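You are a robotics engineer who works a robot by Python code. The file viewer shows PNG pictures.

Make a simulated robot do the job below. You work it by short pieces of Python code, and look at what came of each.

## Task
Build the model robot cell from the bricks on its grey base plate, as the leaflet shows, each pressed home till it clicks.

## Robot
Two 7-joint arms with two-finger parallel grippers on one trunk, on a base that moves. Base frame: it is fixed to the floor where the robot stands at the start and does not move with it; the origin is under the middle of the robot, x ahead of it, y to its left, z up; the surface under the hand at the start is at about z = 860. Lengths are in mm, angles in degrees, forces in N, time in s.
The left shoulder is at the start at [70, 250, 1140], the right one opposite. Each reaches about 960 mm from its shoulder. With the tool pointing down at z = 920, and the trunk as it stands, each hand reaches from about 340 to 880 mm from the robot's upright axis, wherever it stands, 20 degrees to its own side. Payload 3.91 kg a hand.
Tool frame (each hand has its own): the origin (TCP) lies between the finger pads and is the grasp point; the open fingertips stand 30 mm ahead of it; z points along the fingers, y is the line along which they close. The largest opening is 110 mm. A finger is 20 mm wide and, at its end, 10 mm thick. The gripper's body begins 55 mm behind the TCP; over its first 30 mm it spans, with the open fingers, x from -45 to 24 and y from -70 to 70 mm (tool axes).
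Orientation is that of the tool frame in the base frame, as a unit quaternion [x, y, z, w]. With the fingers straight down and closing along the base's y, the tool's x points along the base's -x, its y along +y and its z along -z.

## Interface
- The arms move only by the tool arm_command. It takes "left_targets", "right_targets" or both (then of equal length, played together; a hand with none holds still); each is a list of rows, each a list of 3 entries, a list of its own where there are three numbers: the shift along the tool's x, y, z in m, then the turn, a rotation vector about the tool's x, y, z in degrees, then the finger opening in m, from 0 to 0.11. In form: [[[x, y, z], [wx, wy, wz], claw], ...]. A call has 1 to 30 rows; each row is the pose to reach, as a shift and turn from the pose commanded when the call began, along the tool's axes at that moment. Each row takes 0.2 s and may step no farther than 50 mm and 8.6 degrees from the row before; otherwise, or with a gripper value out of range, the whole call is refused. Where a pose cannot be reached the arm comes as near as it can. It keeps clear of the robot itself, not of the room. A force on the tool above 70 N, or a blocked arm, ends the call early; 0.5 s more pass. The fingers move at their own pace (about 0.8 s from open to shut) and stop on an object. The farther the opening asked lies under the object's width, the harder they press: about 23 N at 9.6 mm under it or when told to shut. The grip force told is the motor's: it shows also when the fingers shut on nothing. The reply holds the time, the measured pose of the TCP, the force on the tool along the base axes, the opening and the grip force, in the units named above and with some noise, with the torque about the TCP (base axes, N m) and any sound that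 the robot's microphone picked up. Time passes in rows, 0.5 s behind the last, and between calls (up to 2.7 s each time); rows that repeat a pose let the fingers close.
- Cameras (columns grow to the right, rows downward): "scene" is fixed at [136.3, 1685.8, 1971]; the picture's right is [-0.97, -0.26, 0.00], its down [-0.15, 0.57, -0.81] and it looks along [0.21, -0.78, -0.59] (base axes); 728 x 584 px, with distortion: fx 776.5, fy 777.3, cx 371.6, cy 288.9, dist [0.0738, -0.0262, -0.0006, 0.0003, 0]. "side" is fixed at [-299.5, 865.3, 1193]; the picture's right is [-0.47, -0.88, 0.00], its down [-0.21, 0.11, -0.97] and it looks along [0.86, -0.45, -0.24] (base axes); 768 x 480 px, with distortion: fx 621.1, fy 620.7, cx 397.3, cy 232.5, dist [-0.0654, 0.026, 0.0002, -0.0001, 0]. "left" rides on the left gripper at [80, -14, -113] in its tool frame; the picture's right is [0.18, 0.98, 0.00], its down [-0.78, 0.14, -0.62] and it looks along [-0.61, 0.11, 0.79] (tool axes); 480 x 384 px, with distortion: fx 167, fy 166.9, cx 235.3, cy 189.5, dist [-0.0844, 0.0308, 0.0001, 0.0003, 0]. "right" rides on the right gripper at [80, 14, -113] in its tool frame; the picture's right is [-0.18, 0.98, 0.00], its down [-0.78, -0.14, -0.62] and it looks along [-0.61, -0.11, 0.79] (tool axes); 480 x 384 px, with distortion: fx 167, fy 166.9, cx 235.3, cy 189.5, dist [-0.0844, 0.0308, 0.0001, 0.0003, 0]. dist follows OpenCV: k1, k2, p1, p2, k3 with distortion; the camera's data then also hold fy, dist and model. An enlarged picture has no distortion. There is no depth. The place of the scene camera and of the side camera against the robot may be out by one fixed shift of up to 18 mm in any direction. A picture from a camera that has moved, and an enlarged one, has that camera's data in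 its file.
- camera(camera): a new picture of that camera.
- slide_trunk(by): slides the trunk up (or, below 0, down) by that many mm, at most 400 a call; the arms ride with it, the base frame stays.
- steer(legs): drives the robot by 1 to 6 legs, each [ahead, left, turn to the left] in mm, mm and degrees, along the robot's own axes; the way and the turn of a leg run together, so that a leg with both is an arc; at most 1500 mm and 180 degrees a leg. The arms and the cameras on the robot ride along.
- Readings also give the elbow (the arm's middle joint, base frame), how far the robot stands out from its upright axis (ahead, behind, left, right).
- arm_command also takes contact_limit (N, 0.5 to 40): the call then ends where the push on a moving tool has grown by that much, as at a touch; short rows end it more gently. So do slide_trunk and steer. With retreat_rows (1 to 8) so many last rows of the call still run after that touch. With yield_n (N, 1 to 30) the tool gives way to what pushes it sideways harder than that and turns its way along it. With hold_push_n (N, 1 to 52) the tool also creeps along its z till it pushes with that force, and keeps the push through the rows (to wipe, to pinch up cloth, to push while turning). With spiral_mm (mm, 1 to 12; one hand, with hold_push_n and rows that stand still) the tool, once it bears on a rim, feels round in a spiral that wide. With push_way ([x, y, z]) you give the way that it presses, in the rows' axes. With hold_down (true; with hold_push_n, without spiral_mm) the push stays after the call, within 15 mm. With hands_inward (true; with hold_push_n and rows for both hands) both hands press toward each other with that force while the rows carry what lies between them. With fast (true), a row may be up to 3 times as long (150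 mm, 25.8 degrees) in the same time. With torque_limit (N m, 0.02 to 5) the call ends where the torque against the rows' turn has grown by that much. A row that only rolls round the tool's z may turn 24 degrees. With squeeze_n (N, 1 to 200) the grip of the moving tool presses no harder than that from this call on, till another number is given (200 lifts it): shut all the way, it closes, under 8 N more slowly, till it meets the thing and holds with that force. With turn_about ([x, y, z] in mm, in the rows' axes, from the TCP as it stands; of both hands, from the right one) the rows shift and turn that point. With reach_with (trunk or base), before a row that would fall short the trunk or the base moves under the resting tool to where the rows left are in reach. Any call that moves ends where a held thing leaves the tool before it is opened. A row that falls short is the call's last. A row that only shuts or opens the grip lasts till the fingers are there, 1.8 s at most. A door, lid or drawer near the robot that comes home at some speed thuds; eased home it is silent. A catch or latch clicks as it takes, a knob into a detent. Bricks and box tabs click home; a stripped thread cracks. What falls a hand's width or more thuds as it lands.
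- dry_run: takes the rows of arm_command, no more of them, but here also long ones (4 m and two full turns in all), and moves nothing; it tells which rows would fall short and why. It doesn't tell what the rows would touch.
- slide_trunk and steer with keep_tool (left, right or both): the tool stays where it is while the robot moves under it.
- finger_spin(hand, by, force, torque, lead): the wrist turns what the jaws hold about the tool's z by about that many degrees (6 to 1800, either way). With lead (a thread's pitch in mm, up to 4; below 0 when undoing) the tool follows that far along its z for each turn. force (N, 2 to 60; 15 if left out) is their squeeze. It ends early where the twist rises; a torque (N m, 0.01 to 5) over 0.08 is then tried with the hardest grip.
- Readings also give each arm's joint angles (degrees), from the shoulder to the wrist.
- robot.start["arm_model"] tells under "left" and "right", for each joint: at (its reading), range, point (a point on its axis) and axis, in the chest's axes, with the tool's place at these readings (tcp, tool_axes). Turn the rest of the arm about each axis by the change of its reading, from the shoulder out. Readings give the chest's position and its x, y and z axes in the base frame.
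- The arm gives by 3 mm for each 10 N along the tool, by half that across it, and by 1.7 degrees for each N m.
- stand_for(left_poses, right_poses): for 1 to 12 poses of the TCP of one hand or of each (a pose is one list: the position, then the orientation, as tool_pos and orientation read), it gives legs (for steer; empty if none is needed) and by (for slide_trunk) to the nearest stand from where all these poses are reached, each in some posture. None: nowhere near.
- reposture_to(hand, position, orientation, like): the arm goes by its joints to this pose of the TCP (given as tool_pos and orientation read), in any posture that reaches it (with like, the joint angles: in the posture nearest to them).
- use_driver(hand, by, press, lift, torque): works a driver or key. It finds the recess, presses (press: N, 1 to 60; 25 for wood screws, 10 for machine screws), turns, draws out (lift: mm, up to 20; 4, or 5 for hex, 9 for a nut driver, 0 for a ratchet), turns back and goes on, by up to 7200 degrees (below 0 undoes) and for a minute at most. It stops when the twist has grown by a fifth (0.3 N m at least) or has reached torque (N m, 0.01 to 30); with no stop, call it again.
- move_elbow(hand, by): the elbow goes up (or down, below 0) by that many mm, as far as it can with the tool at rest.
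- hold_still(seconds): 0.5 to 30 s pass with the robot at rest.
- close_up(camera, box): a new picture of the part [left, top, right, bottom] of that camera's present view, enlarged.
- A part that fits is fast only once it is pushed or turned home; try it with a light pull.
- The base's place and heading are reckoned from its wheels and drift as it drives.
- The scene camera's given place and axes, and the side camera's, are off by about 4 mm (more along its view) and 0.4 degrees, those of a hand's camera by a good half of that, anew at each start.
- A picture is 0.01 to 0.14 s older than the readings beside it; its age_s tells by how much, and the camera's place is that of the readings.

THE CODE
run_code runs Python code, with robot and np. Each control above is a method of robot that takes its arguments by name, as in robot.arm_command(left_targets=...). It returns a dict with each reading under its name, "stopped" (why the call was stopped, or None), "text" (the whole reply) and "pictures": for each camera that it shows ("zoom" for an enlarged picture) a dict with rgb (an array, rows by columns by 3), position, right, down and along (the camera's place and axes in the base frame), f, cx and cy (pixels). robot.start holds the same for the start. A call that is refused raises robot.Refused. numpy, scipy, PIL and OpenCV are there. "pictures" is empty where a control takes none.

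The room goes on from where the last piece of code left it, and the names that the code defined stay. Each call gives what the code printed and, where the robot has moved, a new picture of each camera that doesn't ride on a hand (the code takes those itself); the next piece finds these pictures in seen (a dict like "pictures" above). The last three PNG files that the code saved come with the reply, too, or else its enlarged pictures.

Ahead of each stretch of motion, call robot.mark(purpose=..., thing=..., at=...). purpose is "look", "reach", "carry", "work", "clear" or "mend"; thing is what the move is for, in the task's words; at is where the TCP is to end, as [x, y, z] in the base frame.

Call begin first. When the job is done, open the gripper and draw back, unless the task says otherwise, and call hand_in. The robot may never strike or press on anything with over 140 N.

Request:
begin()

```text
The code runs in /workdir/runs/start0.
t: 0.0
left_tool_pos: [404.5, 485.9, 1167.9]
left_orientation: [0.0, 1.0, 0.0, -0.002]
left_ft_force: [-0.2, -0.1, 0.3]
left_ft_torque: [-0.02, 0.0, 0.03]
left_grip_width: 109.9
left_grasp_force: 0.1
left_joint angles: [6.7, 106.6, 16.8, 112.7, 114.9, -104.2, 27.4]
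left_elbow: [74.9, 630.3, 1262.4]
right_tool_pos: [418.5, 62.6, 1168.0]
right_orientation: [-0.001, 1.0, 0.0, -0.001]
right_ft_force: [0.2, 0.2, 0.0]
right_ft_torque: [0.01, -0.04, -0.03]
right_grip_width: 110.3
right_grasp_force: 0.1
right_joint angles: [96.9, 5.3, -62.9, 102.6, -76.3, 115.1, -78.1]
right_elbow: [465.9, -268.5, 1197.7]
trunk travel left (down, up): [-575.0, 365.0]
robot x, y, heading: [-0.8, 2.3, 0.0]
stands out: [537.0, 290.0, 715.0, 340.0]
chest position: [4.4, 2.4, 1141.0]
chest axes: [[1.0, 0.0, -0.003], [0.0, 1.0, -0.002], [0.003, 0.002, 1.0]]
at 0 s; pictures: scene, side
```

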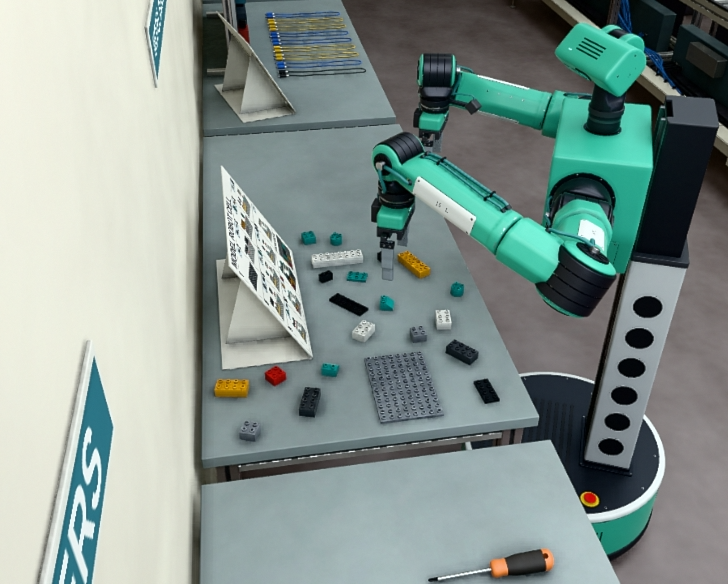

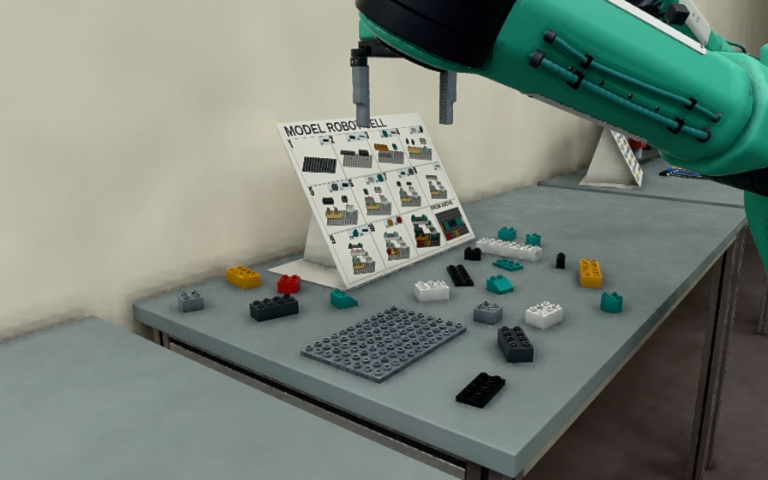

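```python
from PIL import Image
import cv2, json
print(robot.start.keys())
for k,v in robot.start['pictures'].items():
    print(k,{a:b for a,b in v.items() if a!='rgb'})
print(robot.start['arm_model'])
def save(p,name,scale=1):
    im=Image.fromarray(p['rgb'] if isinstance(p,dict) else p)
    if scale!=1: im=im.resize((int(im.width*scale),int(im.height*scale)),Image.LANCZOS)
    im.save(name)
r=robot.close_up(camera='side',box=[270,105,480,295]); z=r['pictures']['zoom']; print(z['rgb'].shape,{a:b for a,b in z.items() if a!='rgb'}); save(z,'z1.png')
r=robot.camera(camera='left'); save(r['pictures']['left'],'l.png',2)
r=robot.camera(camera='right'); save(r['pictures']['right'],'r.png',2)
```

```text
dict_keys(['stopped', 'text', 't', 'left_tool_pos', 'left_orientation', 'left_ft_force', 'left_ft_torque', 'left_grip_width', 'left_grasp_force', 'left_joint angles', 'left_elbow', 'right_tool_pos', 'right_orientation', 'right_ft_force', 'right_ft_torque', 'right_grip_width', 'right_grasp_force', 'right_joint angles', 'right_elbow', 'trunk travel left (down, up)', 'robot x, y, heading', 'stands out', 'chest position', 'chest axes', 'pictures', 'arm_model'])
scene {'position': array([ 136.3, 1685.8, 1971. ]), 'right': array([-0.9658, -0.2591,  0.    ]), 'down': array([-0.152 ,  0.5666, -0.8098]), 'along': array([ 0.2099, -0.7821, -0.5867]), 'f': 776.5, 'cx': 371.6, 'cy': 288.9, 'fy': 777.3, 'dist': array([ 0.0738, -0.0262, -0.0006,  0.0003,  0.    ]), 'model': 'radial', 'age_s': 0.066}
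right {'position': array([ 340. ,   77.9, 1279.1]), 'right': array([ 0.1793,  0.9838, -0.0026]), 'down': array([ 0.7762, -0.1398,  0.6149]), 'along': array([ 0.6046, -0.1123, -0.7887]), 'f': 167.0, 'cx': 235.3, 'cy': 189.5, 'fy': 166.9, 'dist': array([-0.0844,  0.0308,  0.0001,  0.0003,  0.    ]), 'model': 'radial', 'age_s': 0.021}
left {'position': array([ 322.8,  472.1, 1281.2]), 'right': array([-0.1803,  0.9836, -0.001 ]), 'down': array([0.7763, 0.1429, 0.614 ]), 'along': array([ 0.6041,  0.1099, -0.7893]), 'f': 167.0, 'cx': 235.3, 'cy': 189.5, 'fy': 166.9, 'dist': array([-0.0844,  0.0308,  0.0001,  0.0003,  0.    ]), 'model': 'radial', 'age_s': 0.04}
side {'position': array([-299.5,  865.3, 1193. ]), 'right': array([-0.4681, -0.8837,  0.    ]), 'down': array([-0.2106,  0.1116, -0.9712]), 'along': array([ 0.8582, -0.4546, -0.2384]), 'f': 621.1, 'cx': 397.3, 'cy': 232.5, 'fy': 620.7, 'dist': array([-0.0654,  0.026 ,  0.0002, -0.0001,  0.    ]), 'model': 'radial', 'age_s': 0.093}
{'left': {'at': [6.67, 106.6, 16.76, 112.7, 114.94, -104.21, 27.38], 'range': [[-66.0, 170.0], [-23.0, 147.0], [-147.0, 147.0], [2.0, 144.0], [-164.0, 164.0], [-115.0, 115.0], [-172.0, 172.0]], 'point': [[66.6, 172.1, 0.9], [66.6, 247.7, 1.0], [62.5, 362.7, 35.3], [71.3, 629.2, 123.0], [179.5, 593.4, 160.7], [395.9, 481.1, 223.1], [396.1, 481.3, 168.1]], 'axis': [[0.0, -1.0, -0.002], [0.9929, -0.0002, 0.1192], [0.0341, -0.9577, -0.2856], [0.3958, 0.2754, -0.8761], [-0.8598, 0.4463, -0.2481], [-0.4594, -0.8882, -0.0054], [-0.005, -0.0035, 1.0]], 'slides': [False, False, False, False, False, False, False], 'tcp': [396.8, 481.7, 33.1], 'tool_axes': [[-1.0, -0.0005, -0.005], [-0.0005, 1.0, 0.0035], [0.005, 0.0035, -1.0]]}, 'right': {'at': [96.87, 5.33, -62.9, 102.58, -76.27, 115.12, -78.05], 'range':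 [[-66.0, 170.0], [-23.0, 147.0], [-147.0, 147.0], [2.0, 144.0], [-164.0, 164.0], [-115.0, 115.0], [-172.0, 172.0]], 'point': [[66.6, -176.7, 0.2], [66.6, -252.3, 0.0], [185.1, -263.4, 14.7], [462.3, -271.8, 58.1], [459.3, -165.0, 113.0], [411.6, 57.5, 220.2], [411.9, 57.7, 165.2]], 'axis': [[0.0, -1.0, -0.002], [0.1226, 0.002, -0.9925], [0.9882, -0.0932, 0.1219], [-0.1512, -0.4552, 0.8774], [-0.1896, 0.8845, 0.4263], [-0.9783, -0.207, -0.0055], [0.005, 0.0029, -1.0]], 'slides': [False, False, False, False, False, False, False], 'tcp': [412.6, 58.1, 30.2], 'tool_axes': [[-1.0, 0.0, -0.005], [0.0, 1.0, 0.0029], [0.005, 0.0029, -1.0]]}}
(480, 768, 3) {'position': array([-299.5,  865.3, 1193. ]), 'right': array([-0.4681, -0.8837,  0.    ]), 'down': array([-0.2106,  0.1116, -0.9712]), 'along': array([ 0.8582, -0.4546, -0.2384]), 'f': 1561.2, 'cx': 440.4, 'cy': 322.3, 'age_s': 0.093}
at 0 s; pictures: z1.png, l.png, r.png
```

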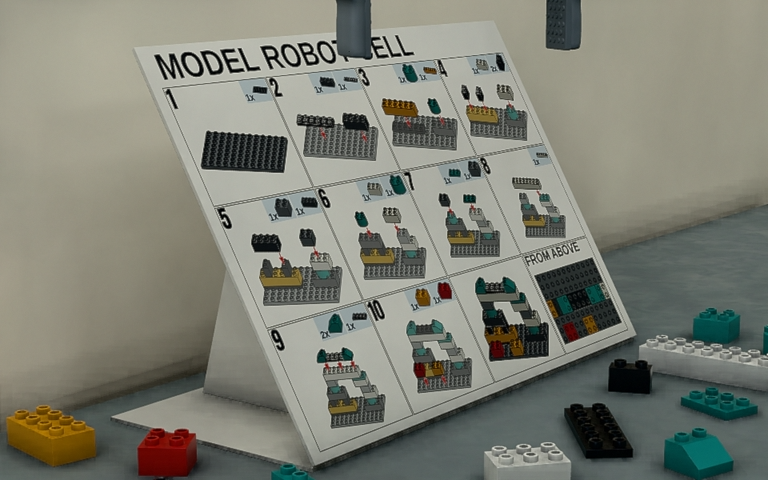

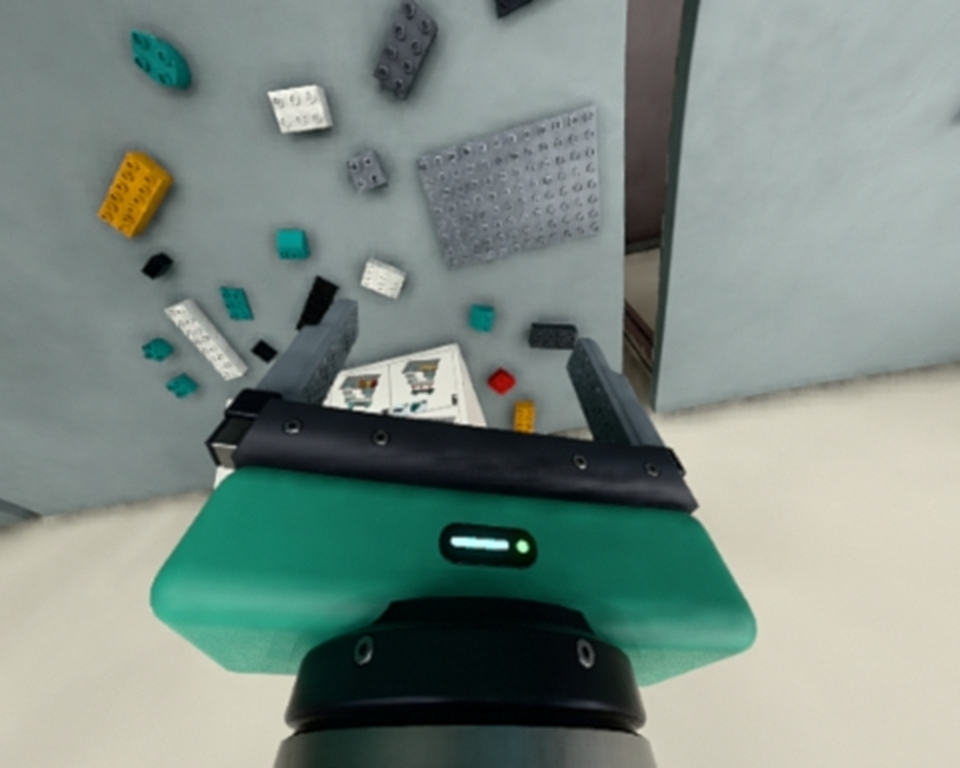

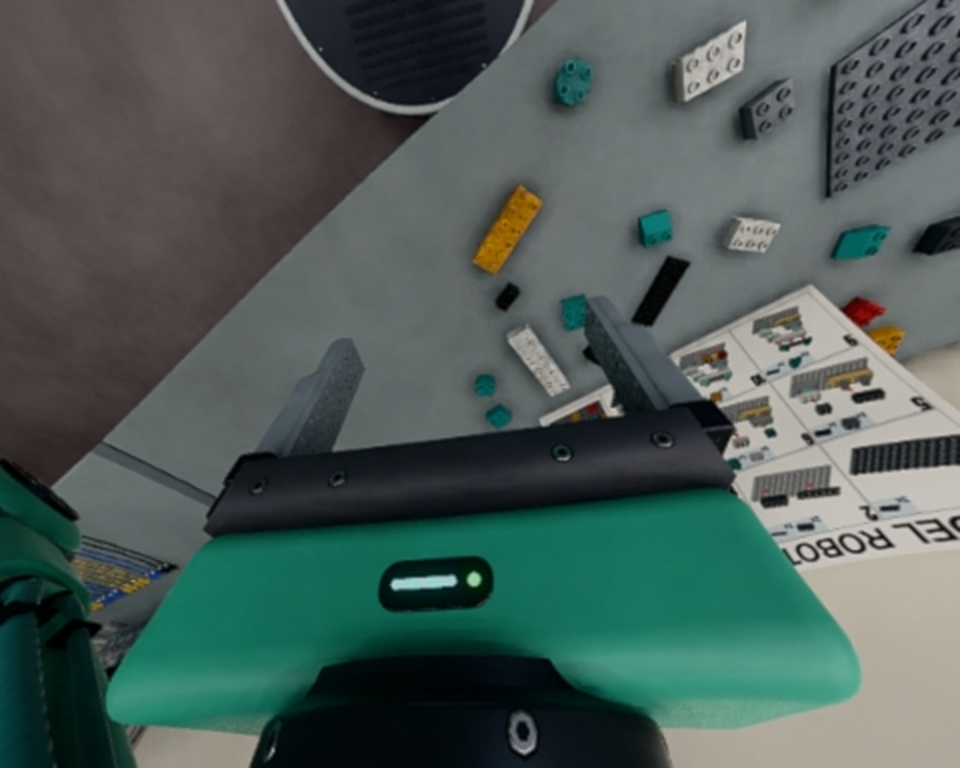

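```python
Z={}
def zoom(cam,box):
    r=robot.close_up(camera=cam,box=[float(b) for b in box]); return r['pictures']['zoom']
Z['a']=zoom('side',[275,115,403,195]); save(Z['a'],'z1.png',2)
Z['b']=zoom('side',[345,110,473,190]); save(Z['b'],'z2.png',2)
Z['c']=zoom('side',[300,165,428,245]); save(Z['c'],'z3.png',2)
print({a:b for a,b in Z['a'].items() if a!='rgb'})
```

```text
{'position': array([-299.5,  865.3, 1193. ]), 'right': array([-0.4681, -0.8837,  0.    ]), 'down': array([-0.2106,  0.1116, -0.9712]), 'along': array([ 0.8582, -0.4546, -0.2384]), 'f': 3699.9, 'cx': 732.6, 'cy': 703.5, 'age_s': 0.093}
at 0 s; pictures: z1.png, z2.png, z3.png
```

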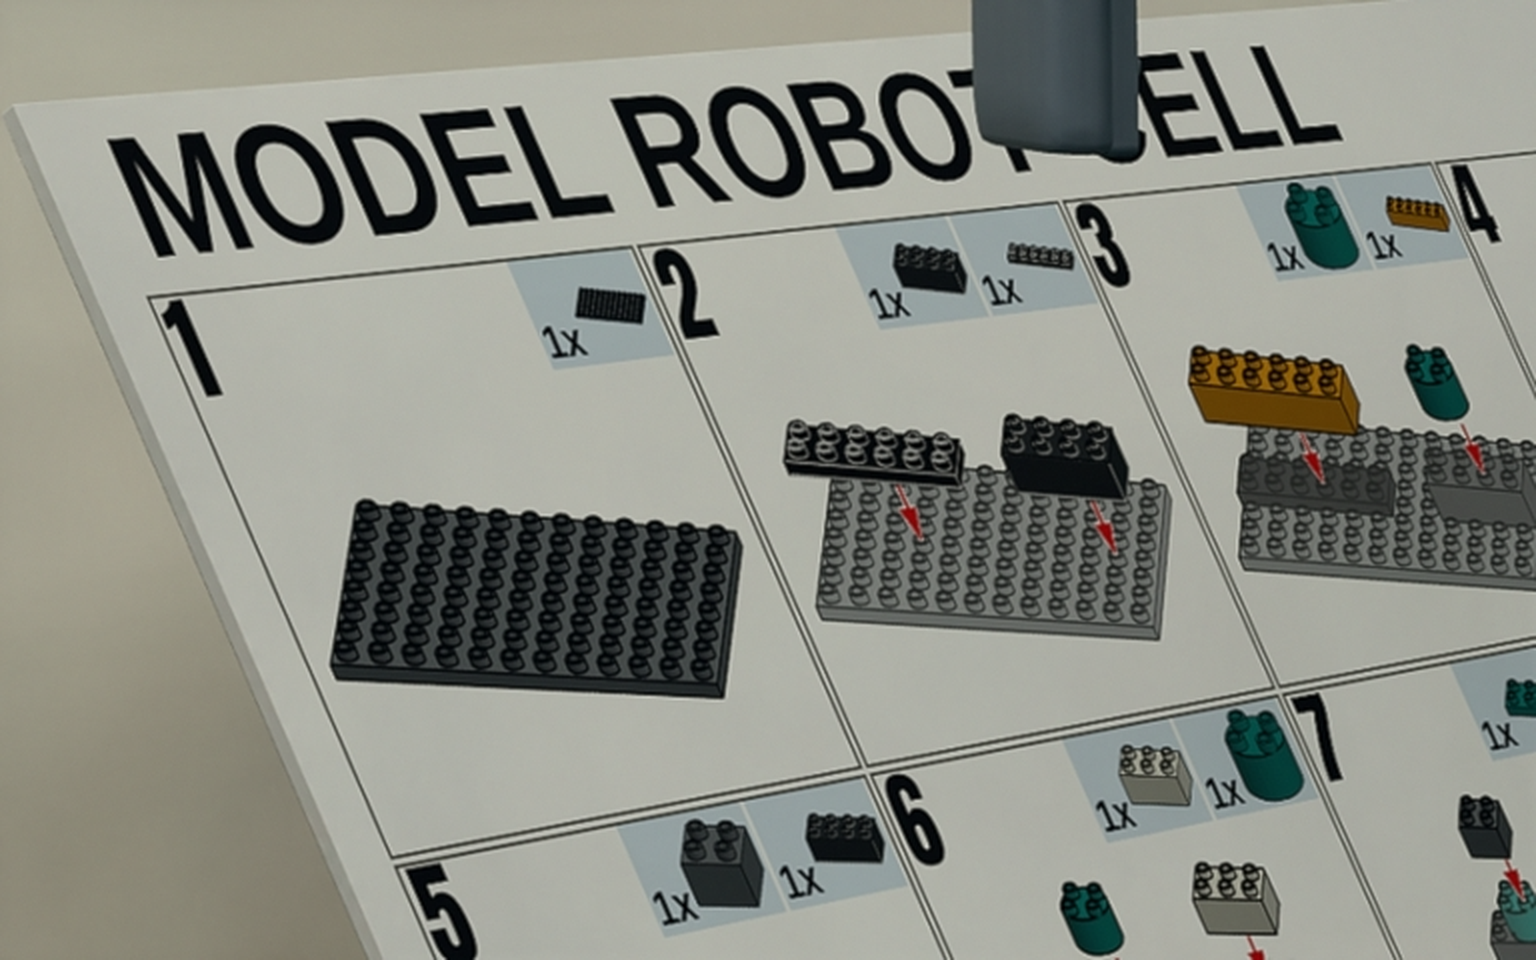

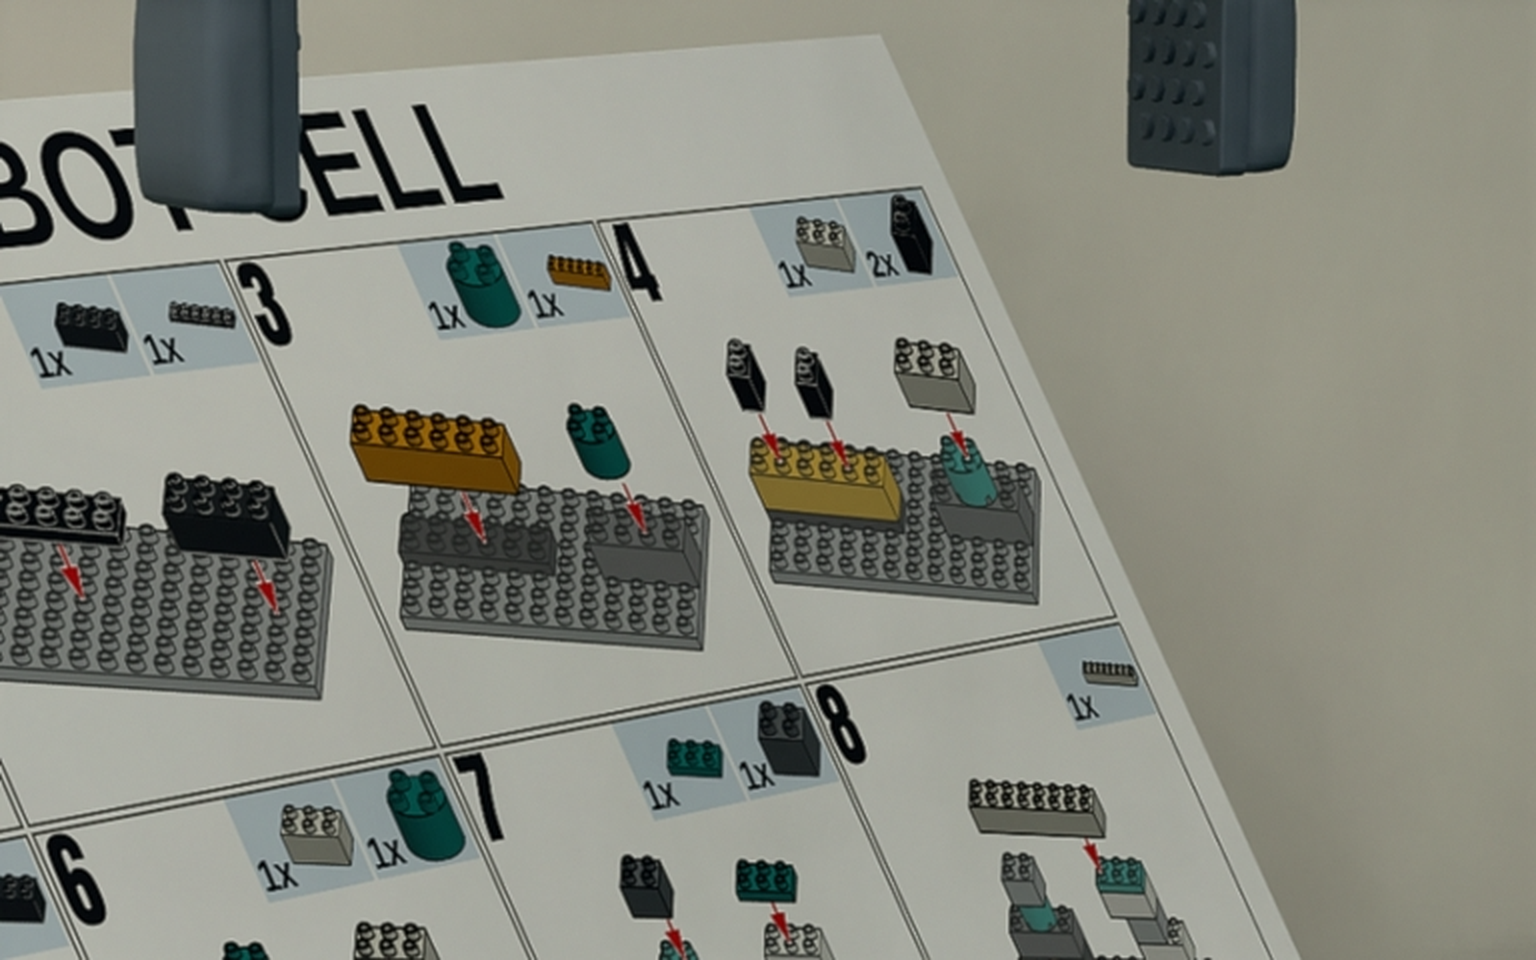

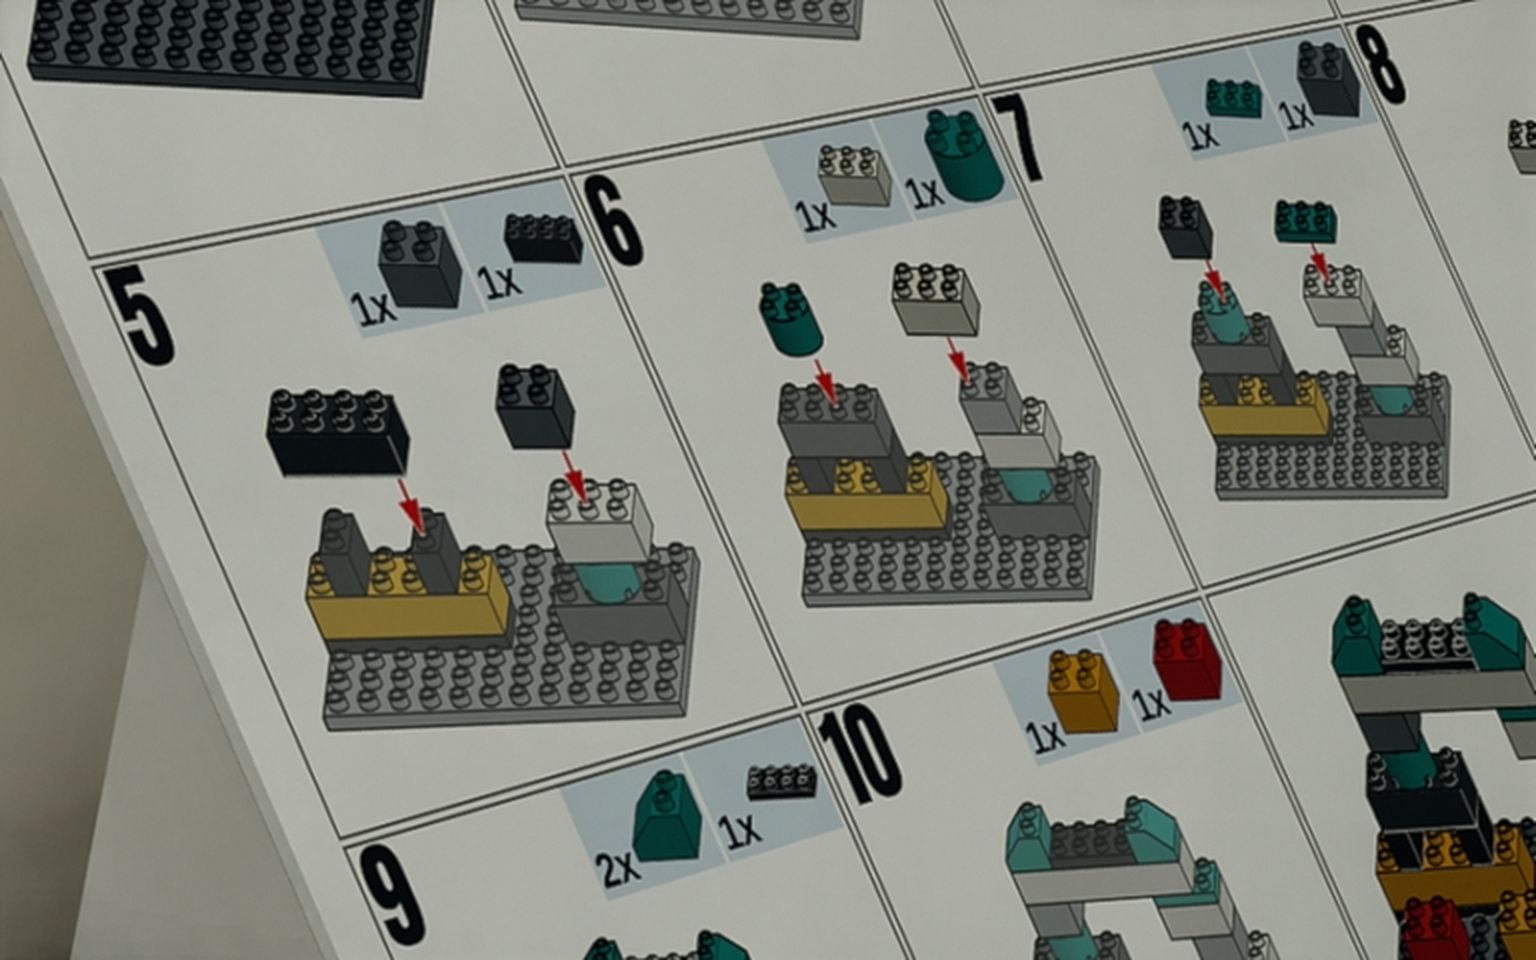

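```python
def K(z): return np.array([[z['f'],0,z['cx']],[0,z.get('fy',z['f']),z['cy']],[0,0,1.]])
K0=np.array([[1561.2,0,440.4],[0,1561.2,322.3],[0,0,1]])
c=np.array([[138,47],[493,21],[636,336],[316,463]],float)
cn=(np.linalg.inv(K0)@np.c_[c,np.ones(4)].T).T[:,:2]
W,H=3000,2200
Hn=cv2.getPerspectiveTransform(np.float32([[0,0],[W,0],[W,H],[0,H]]),np.float32(cn))
# aspect
h1,h2=Hn[:,0]*W,Hn[:,1]*H
print(np.linalg.norm(h1)/np.linalg.norm(h2), h1@h2/np.linalg.norm(h1)/np.linalg.norm(h2))
acc=np.zeros((H,W,3));wt=np.zeros((H,W,1))
for y in (108,148,188,220):
  for x in (272,315,352):
    z=zoom('side',[x,y,x+128,y+80])
    M=K(z)@Hn
    im=cv2.warpPerspective(z['rgb'].astype(np.float32),M,(W,H),flags=cv2.INTER_CUBIC|cv2.WARP_INVERSE_MAP)
    m=np.zeros(z['rgb'].shape[:2],np.float32); m[4:-4,4:-4]=1
    mm=cv2.warpPerspective(m,M,(W,H),flags=cv2.INTER_NEAREST|cv2.WARP_INVERSE_MAP)[...,None]
    acc+=im*mm; wt+=mm
leaf=np.clip(acc/np.maximum(wt,1e-6),0,255)
leaf=(255*np.clip(leaf/190,0,1)**0.75).astype(np.uint8)
save(leaf,'leaf.png',0.5)
```

```text
1.37112943741959 -0.011770361587036123
at 0 s; pictures: leaf.png
```

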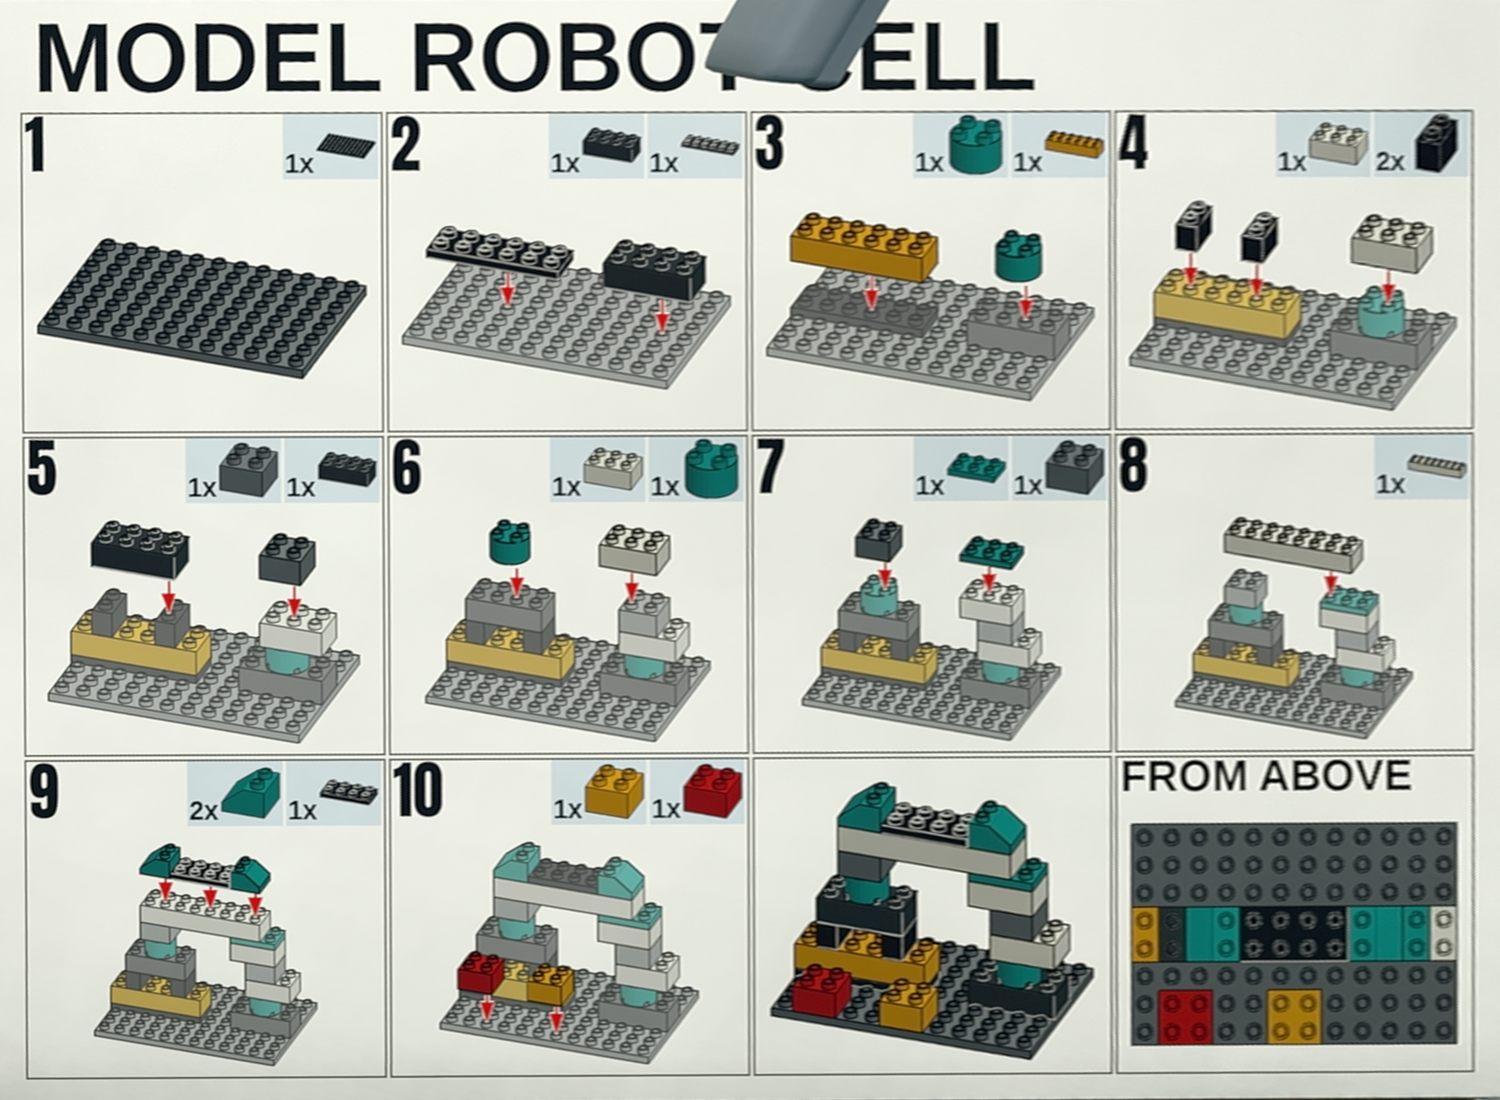

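```python
save(leaf[220:870,760:3000],'z1.png',0.9)
save(leaf[860:1510,30:1520],'z2.png',1.3)
save(leaf[860:1510,1490:2980],'z3.png',1.3)
```

```text
at 0 s; pictures: z2.png, z3.png
```

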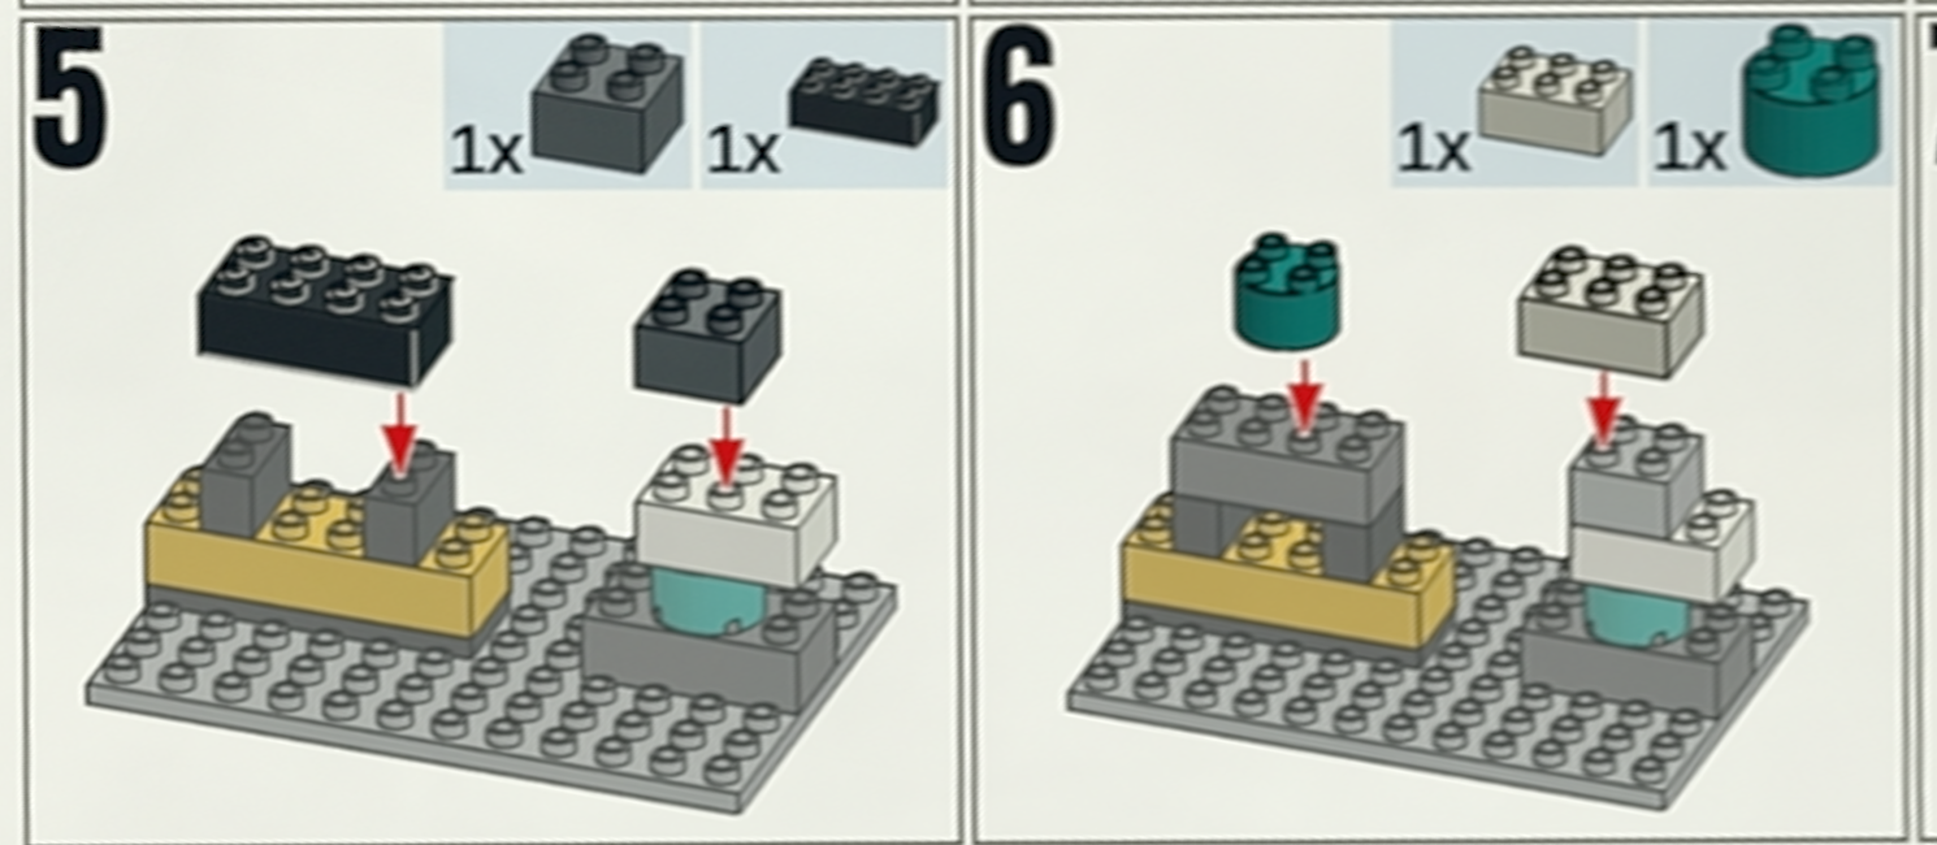

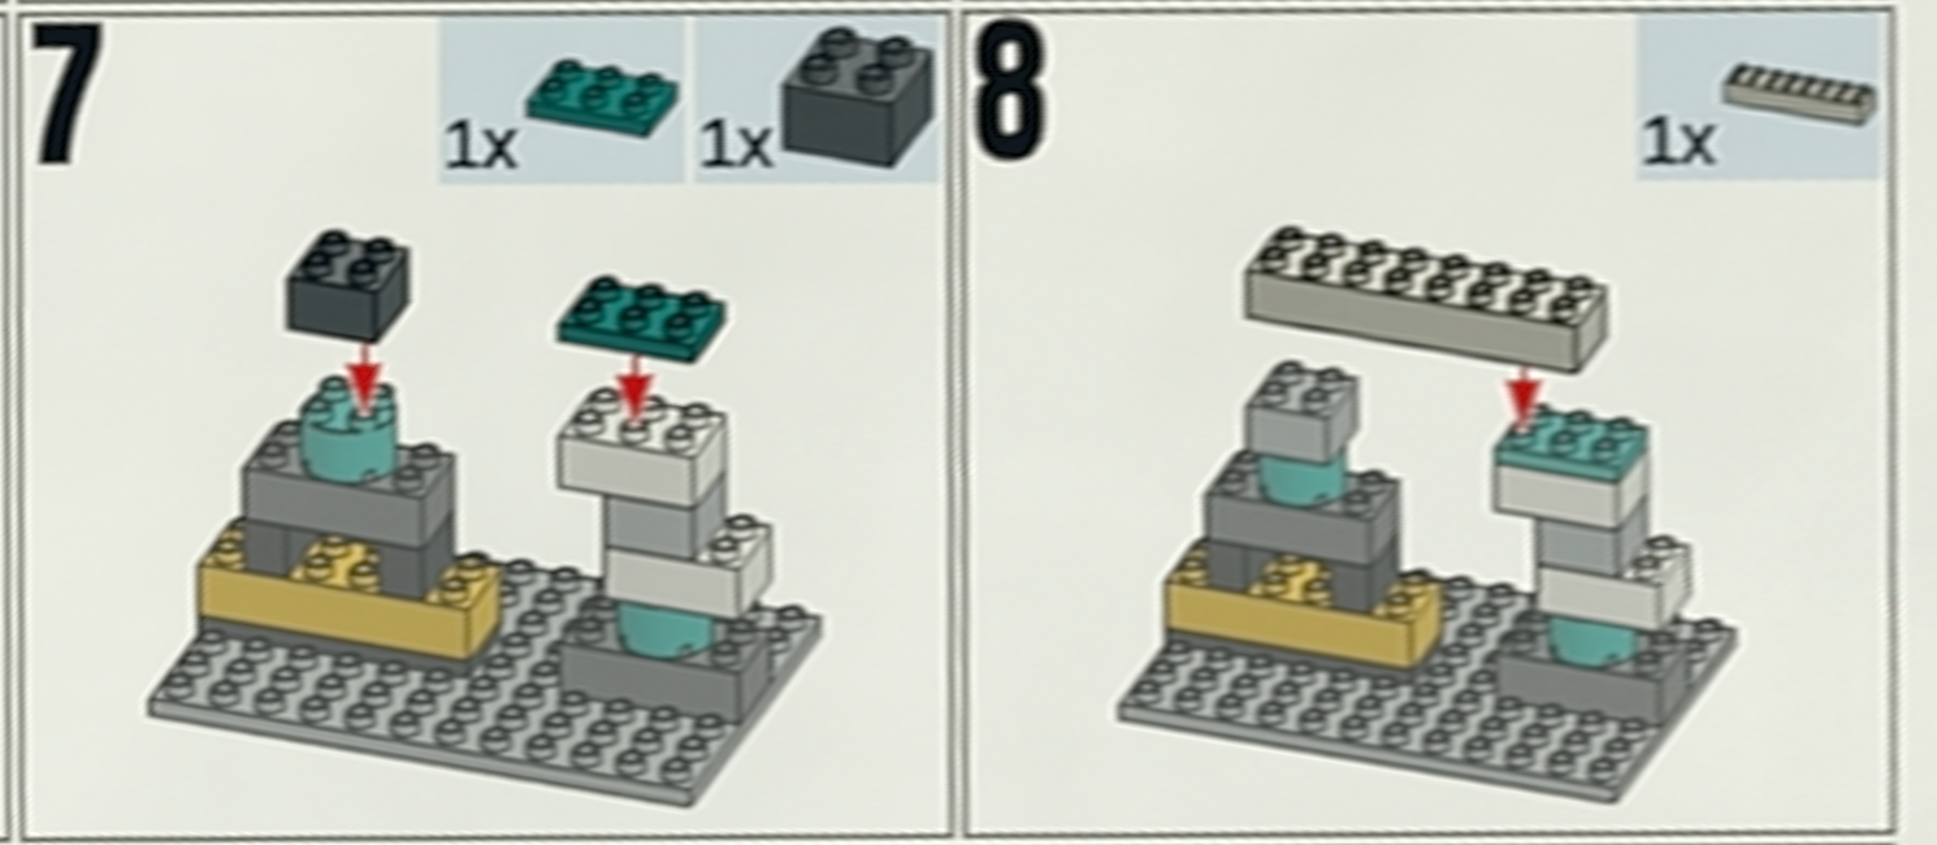

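```python
save(leaf[1510:2170,30:1520],'z1.png',1.3)
save(leaf[1510:2170,1490:2240],'z2.png',2)
save(leaf[1510:2170,2220:2980],'z3.png',1.6)
```

```text
at 0 s; pictures: z1.png, z2.png, z3.png
```

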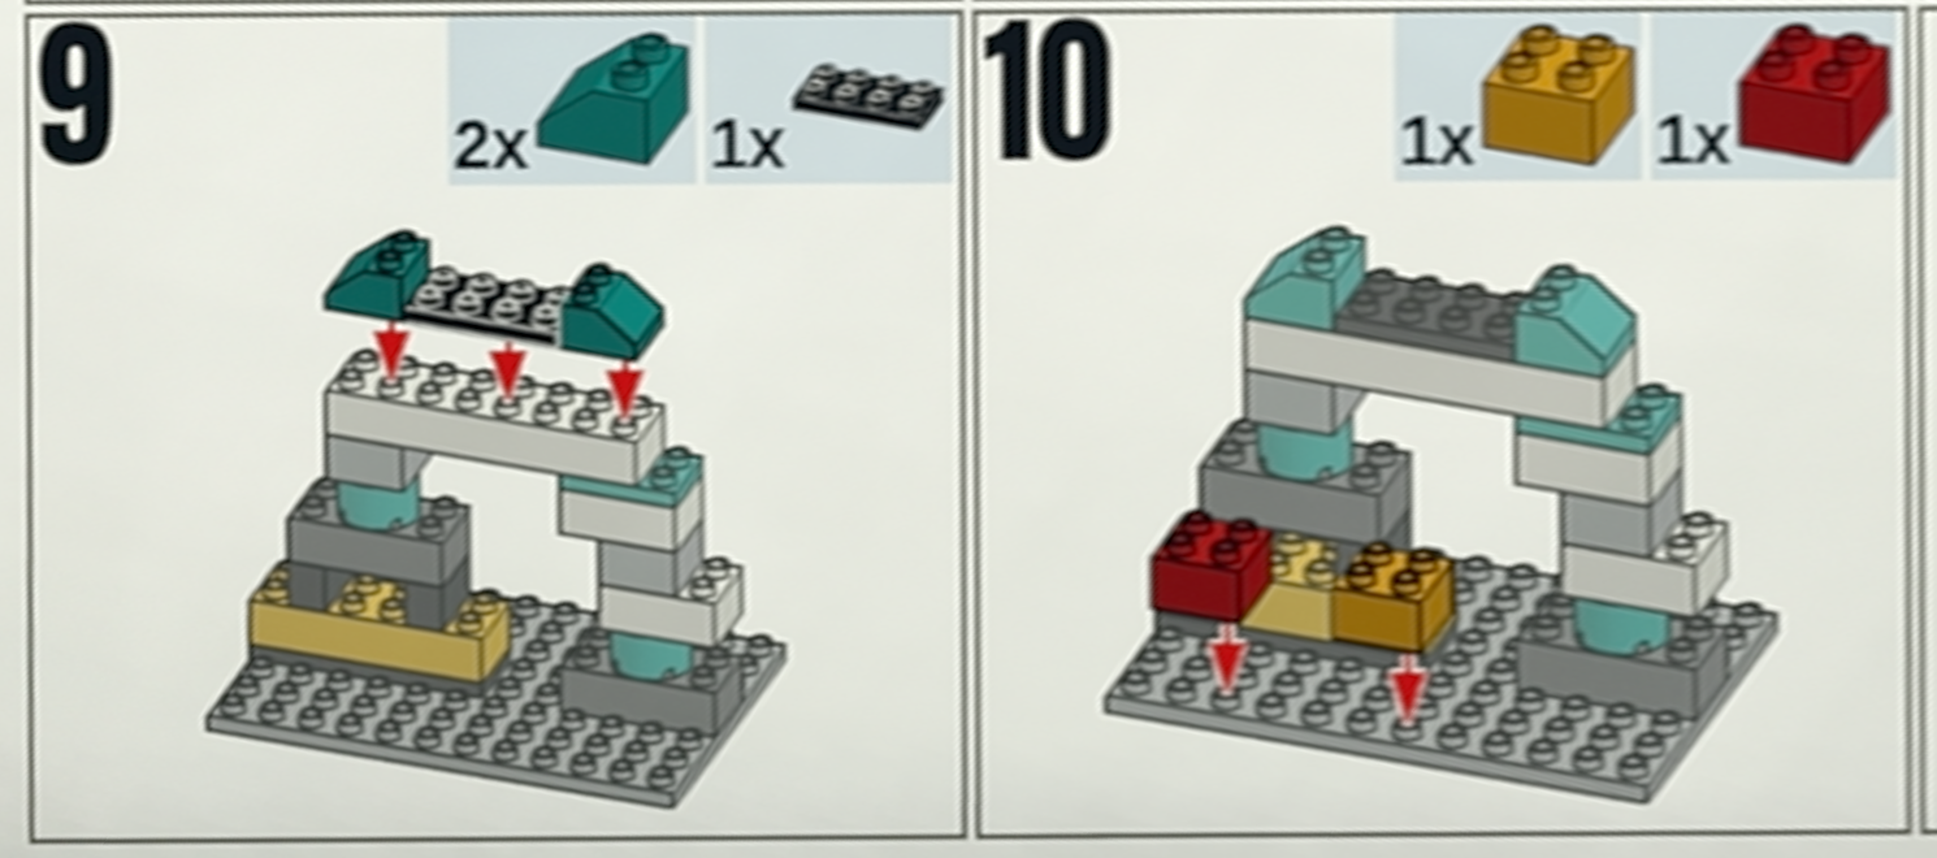

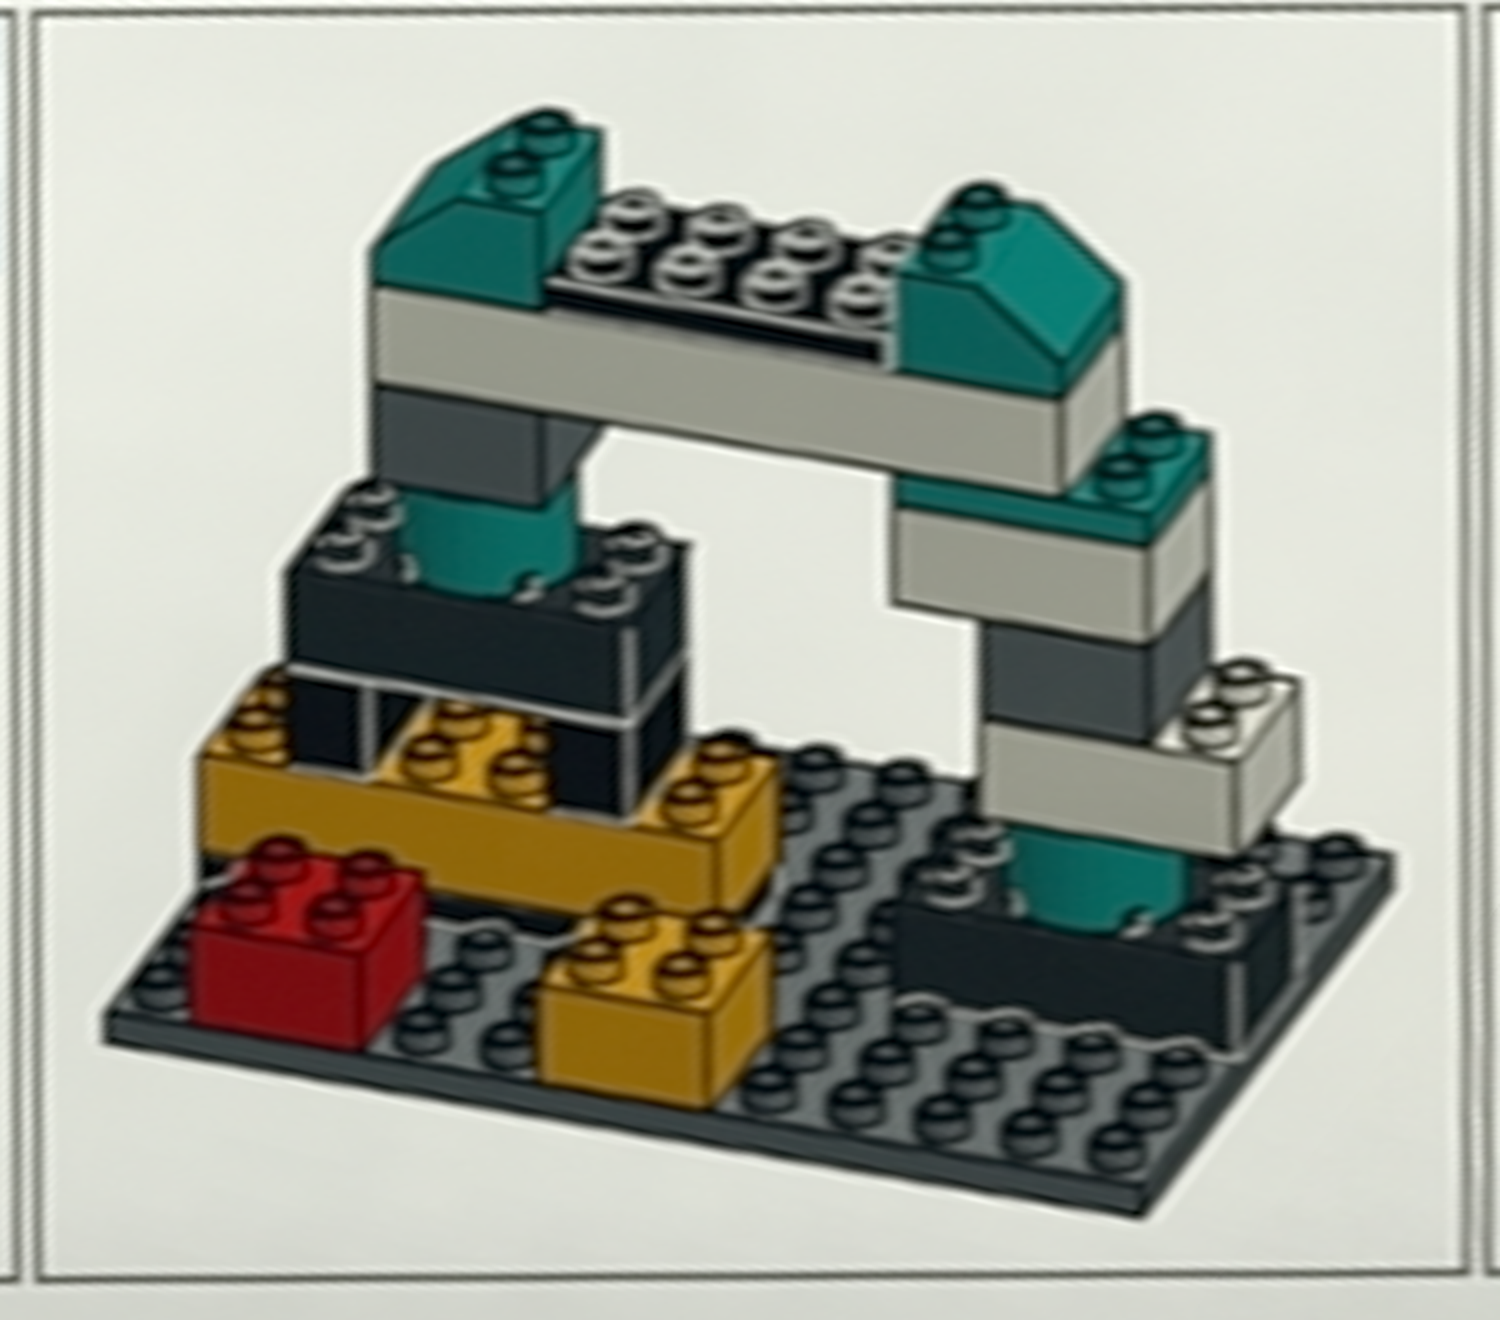

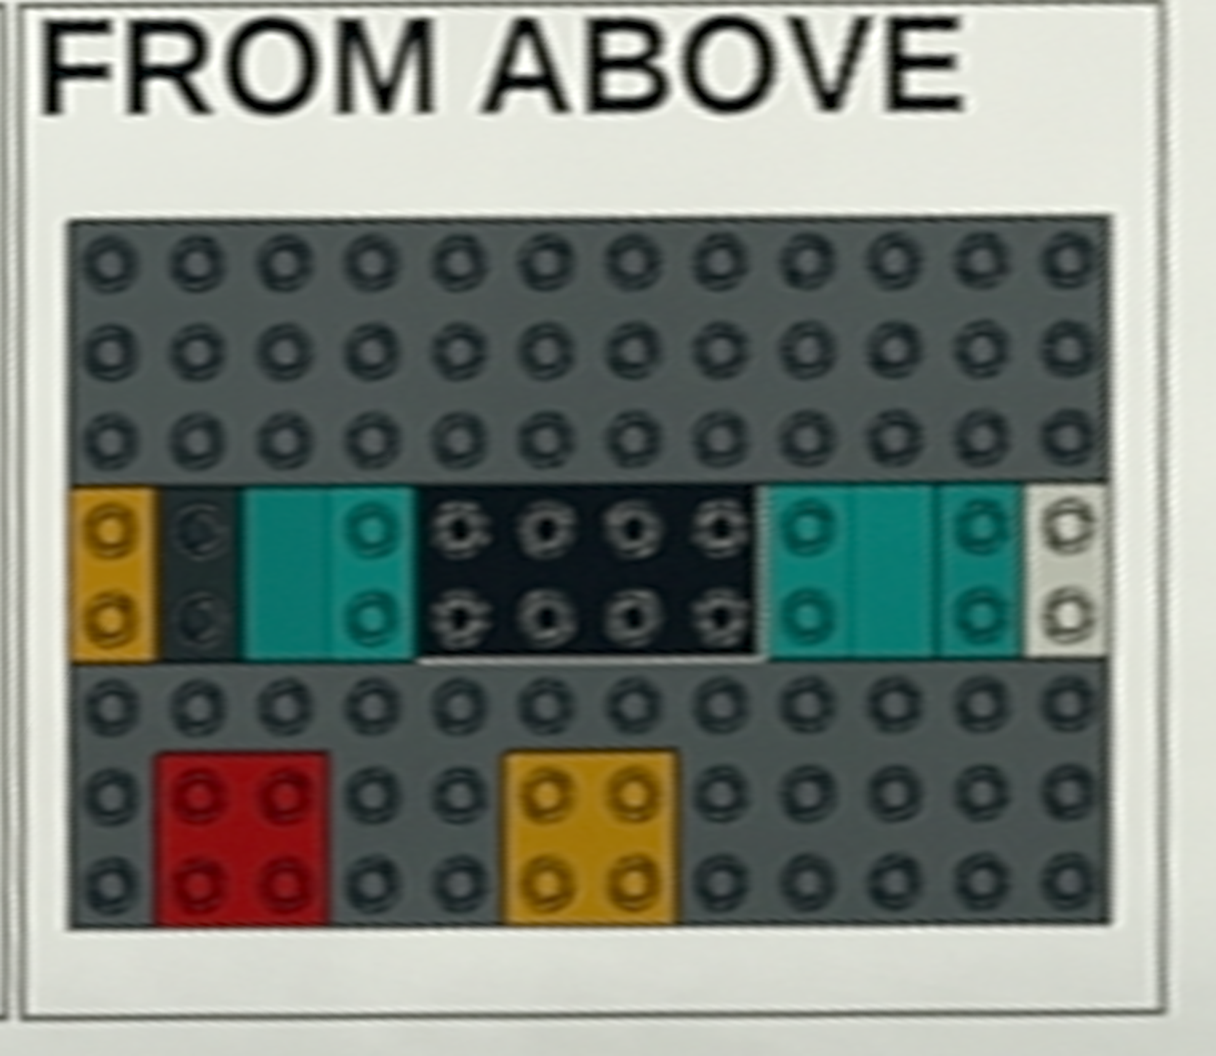

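```python
save(leaf[220:870,760:3000],'z0.png',0.85)
Z['s1']=zoom('scene',[205,330,385,474]); save(Z['s1'],'z1.png',2)
Z['s2']=zoom('scene',[350,295,530,439]); save(Z['s2'],'z2.png',2)
Z['s3']=zoom('scene',[290,210,470,354]); save(Z['s3'],'z3.png',2)
```

```text
at 0 s; pictures: z1.png, z2.png, z3.png
```

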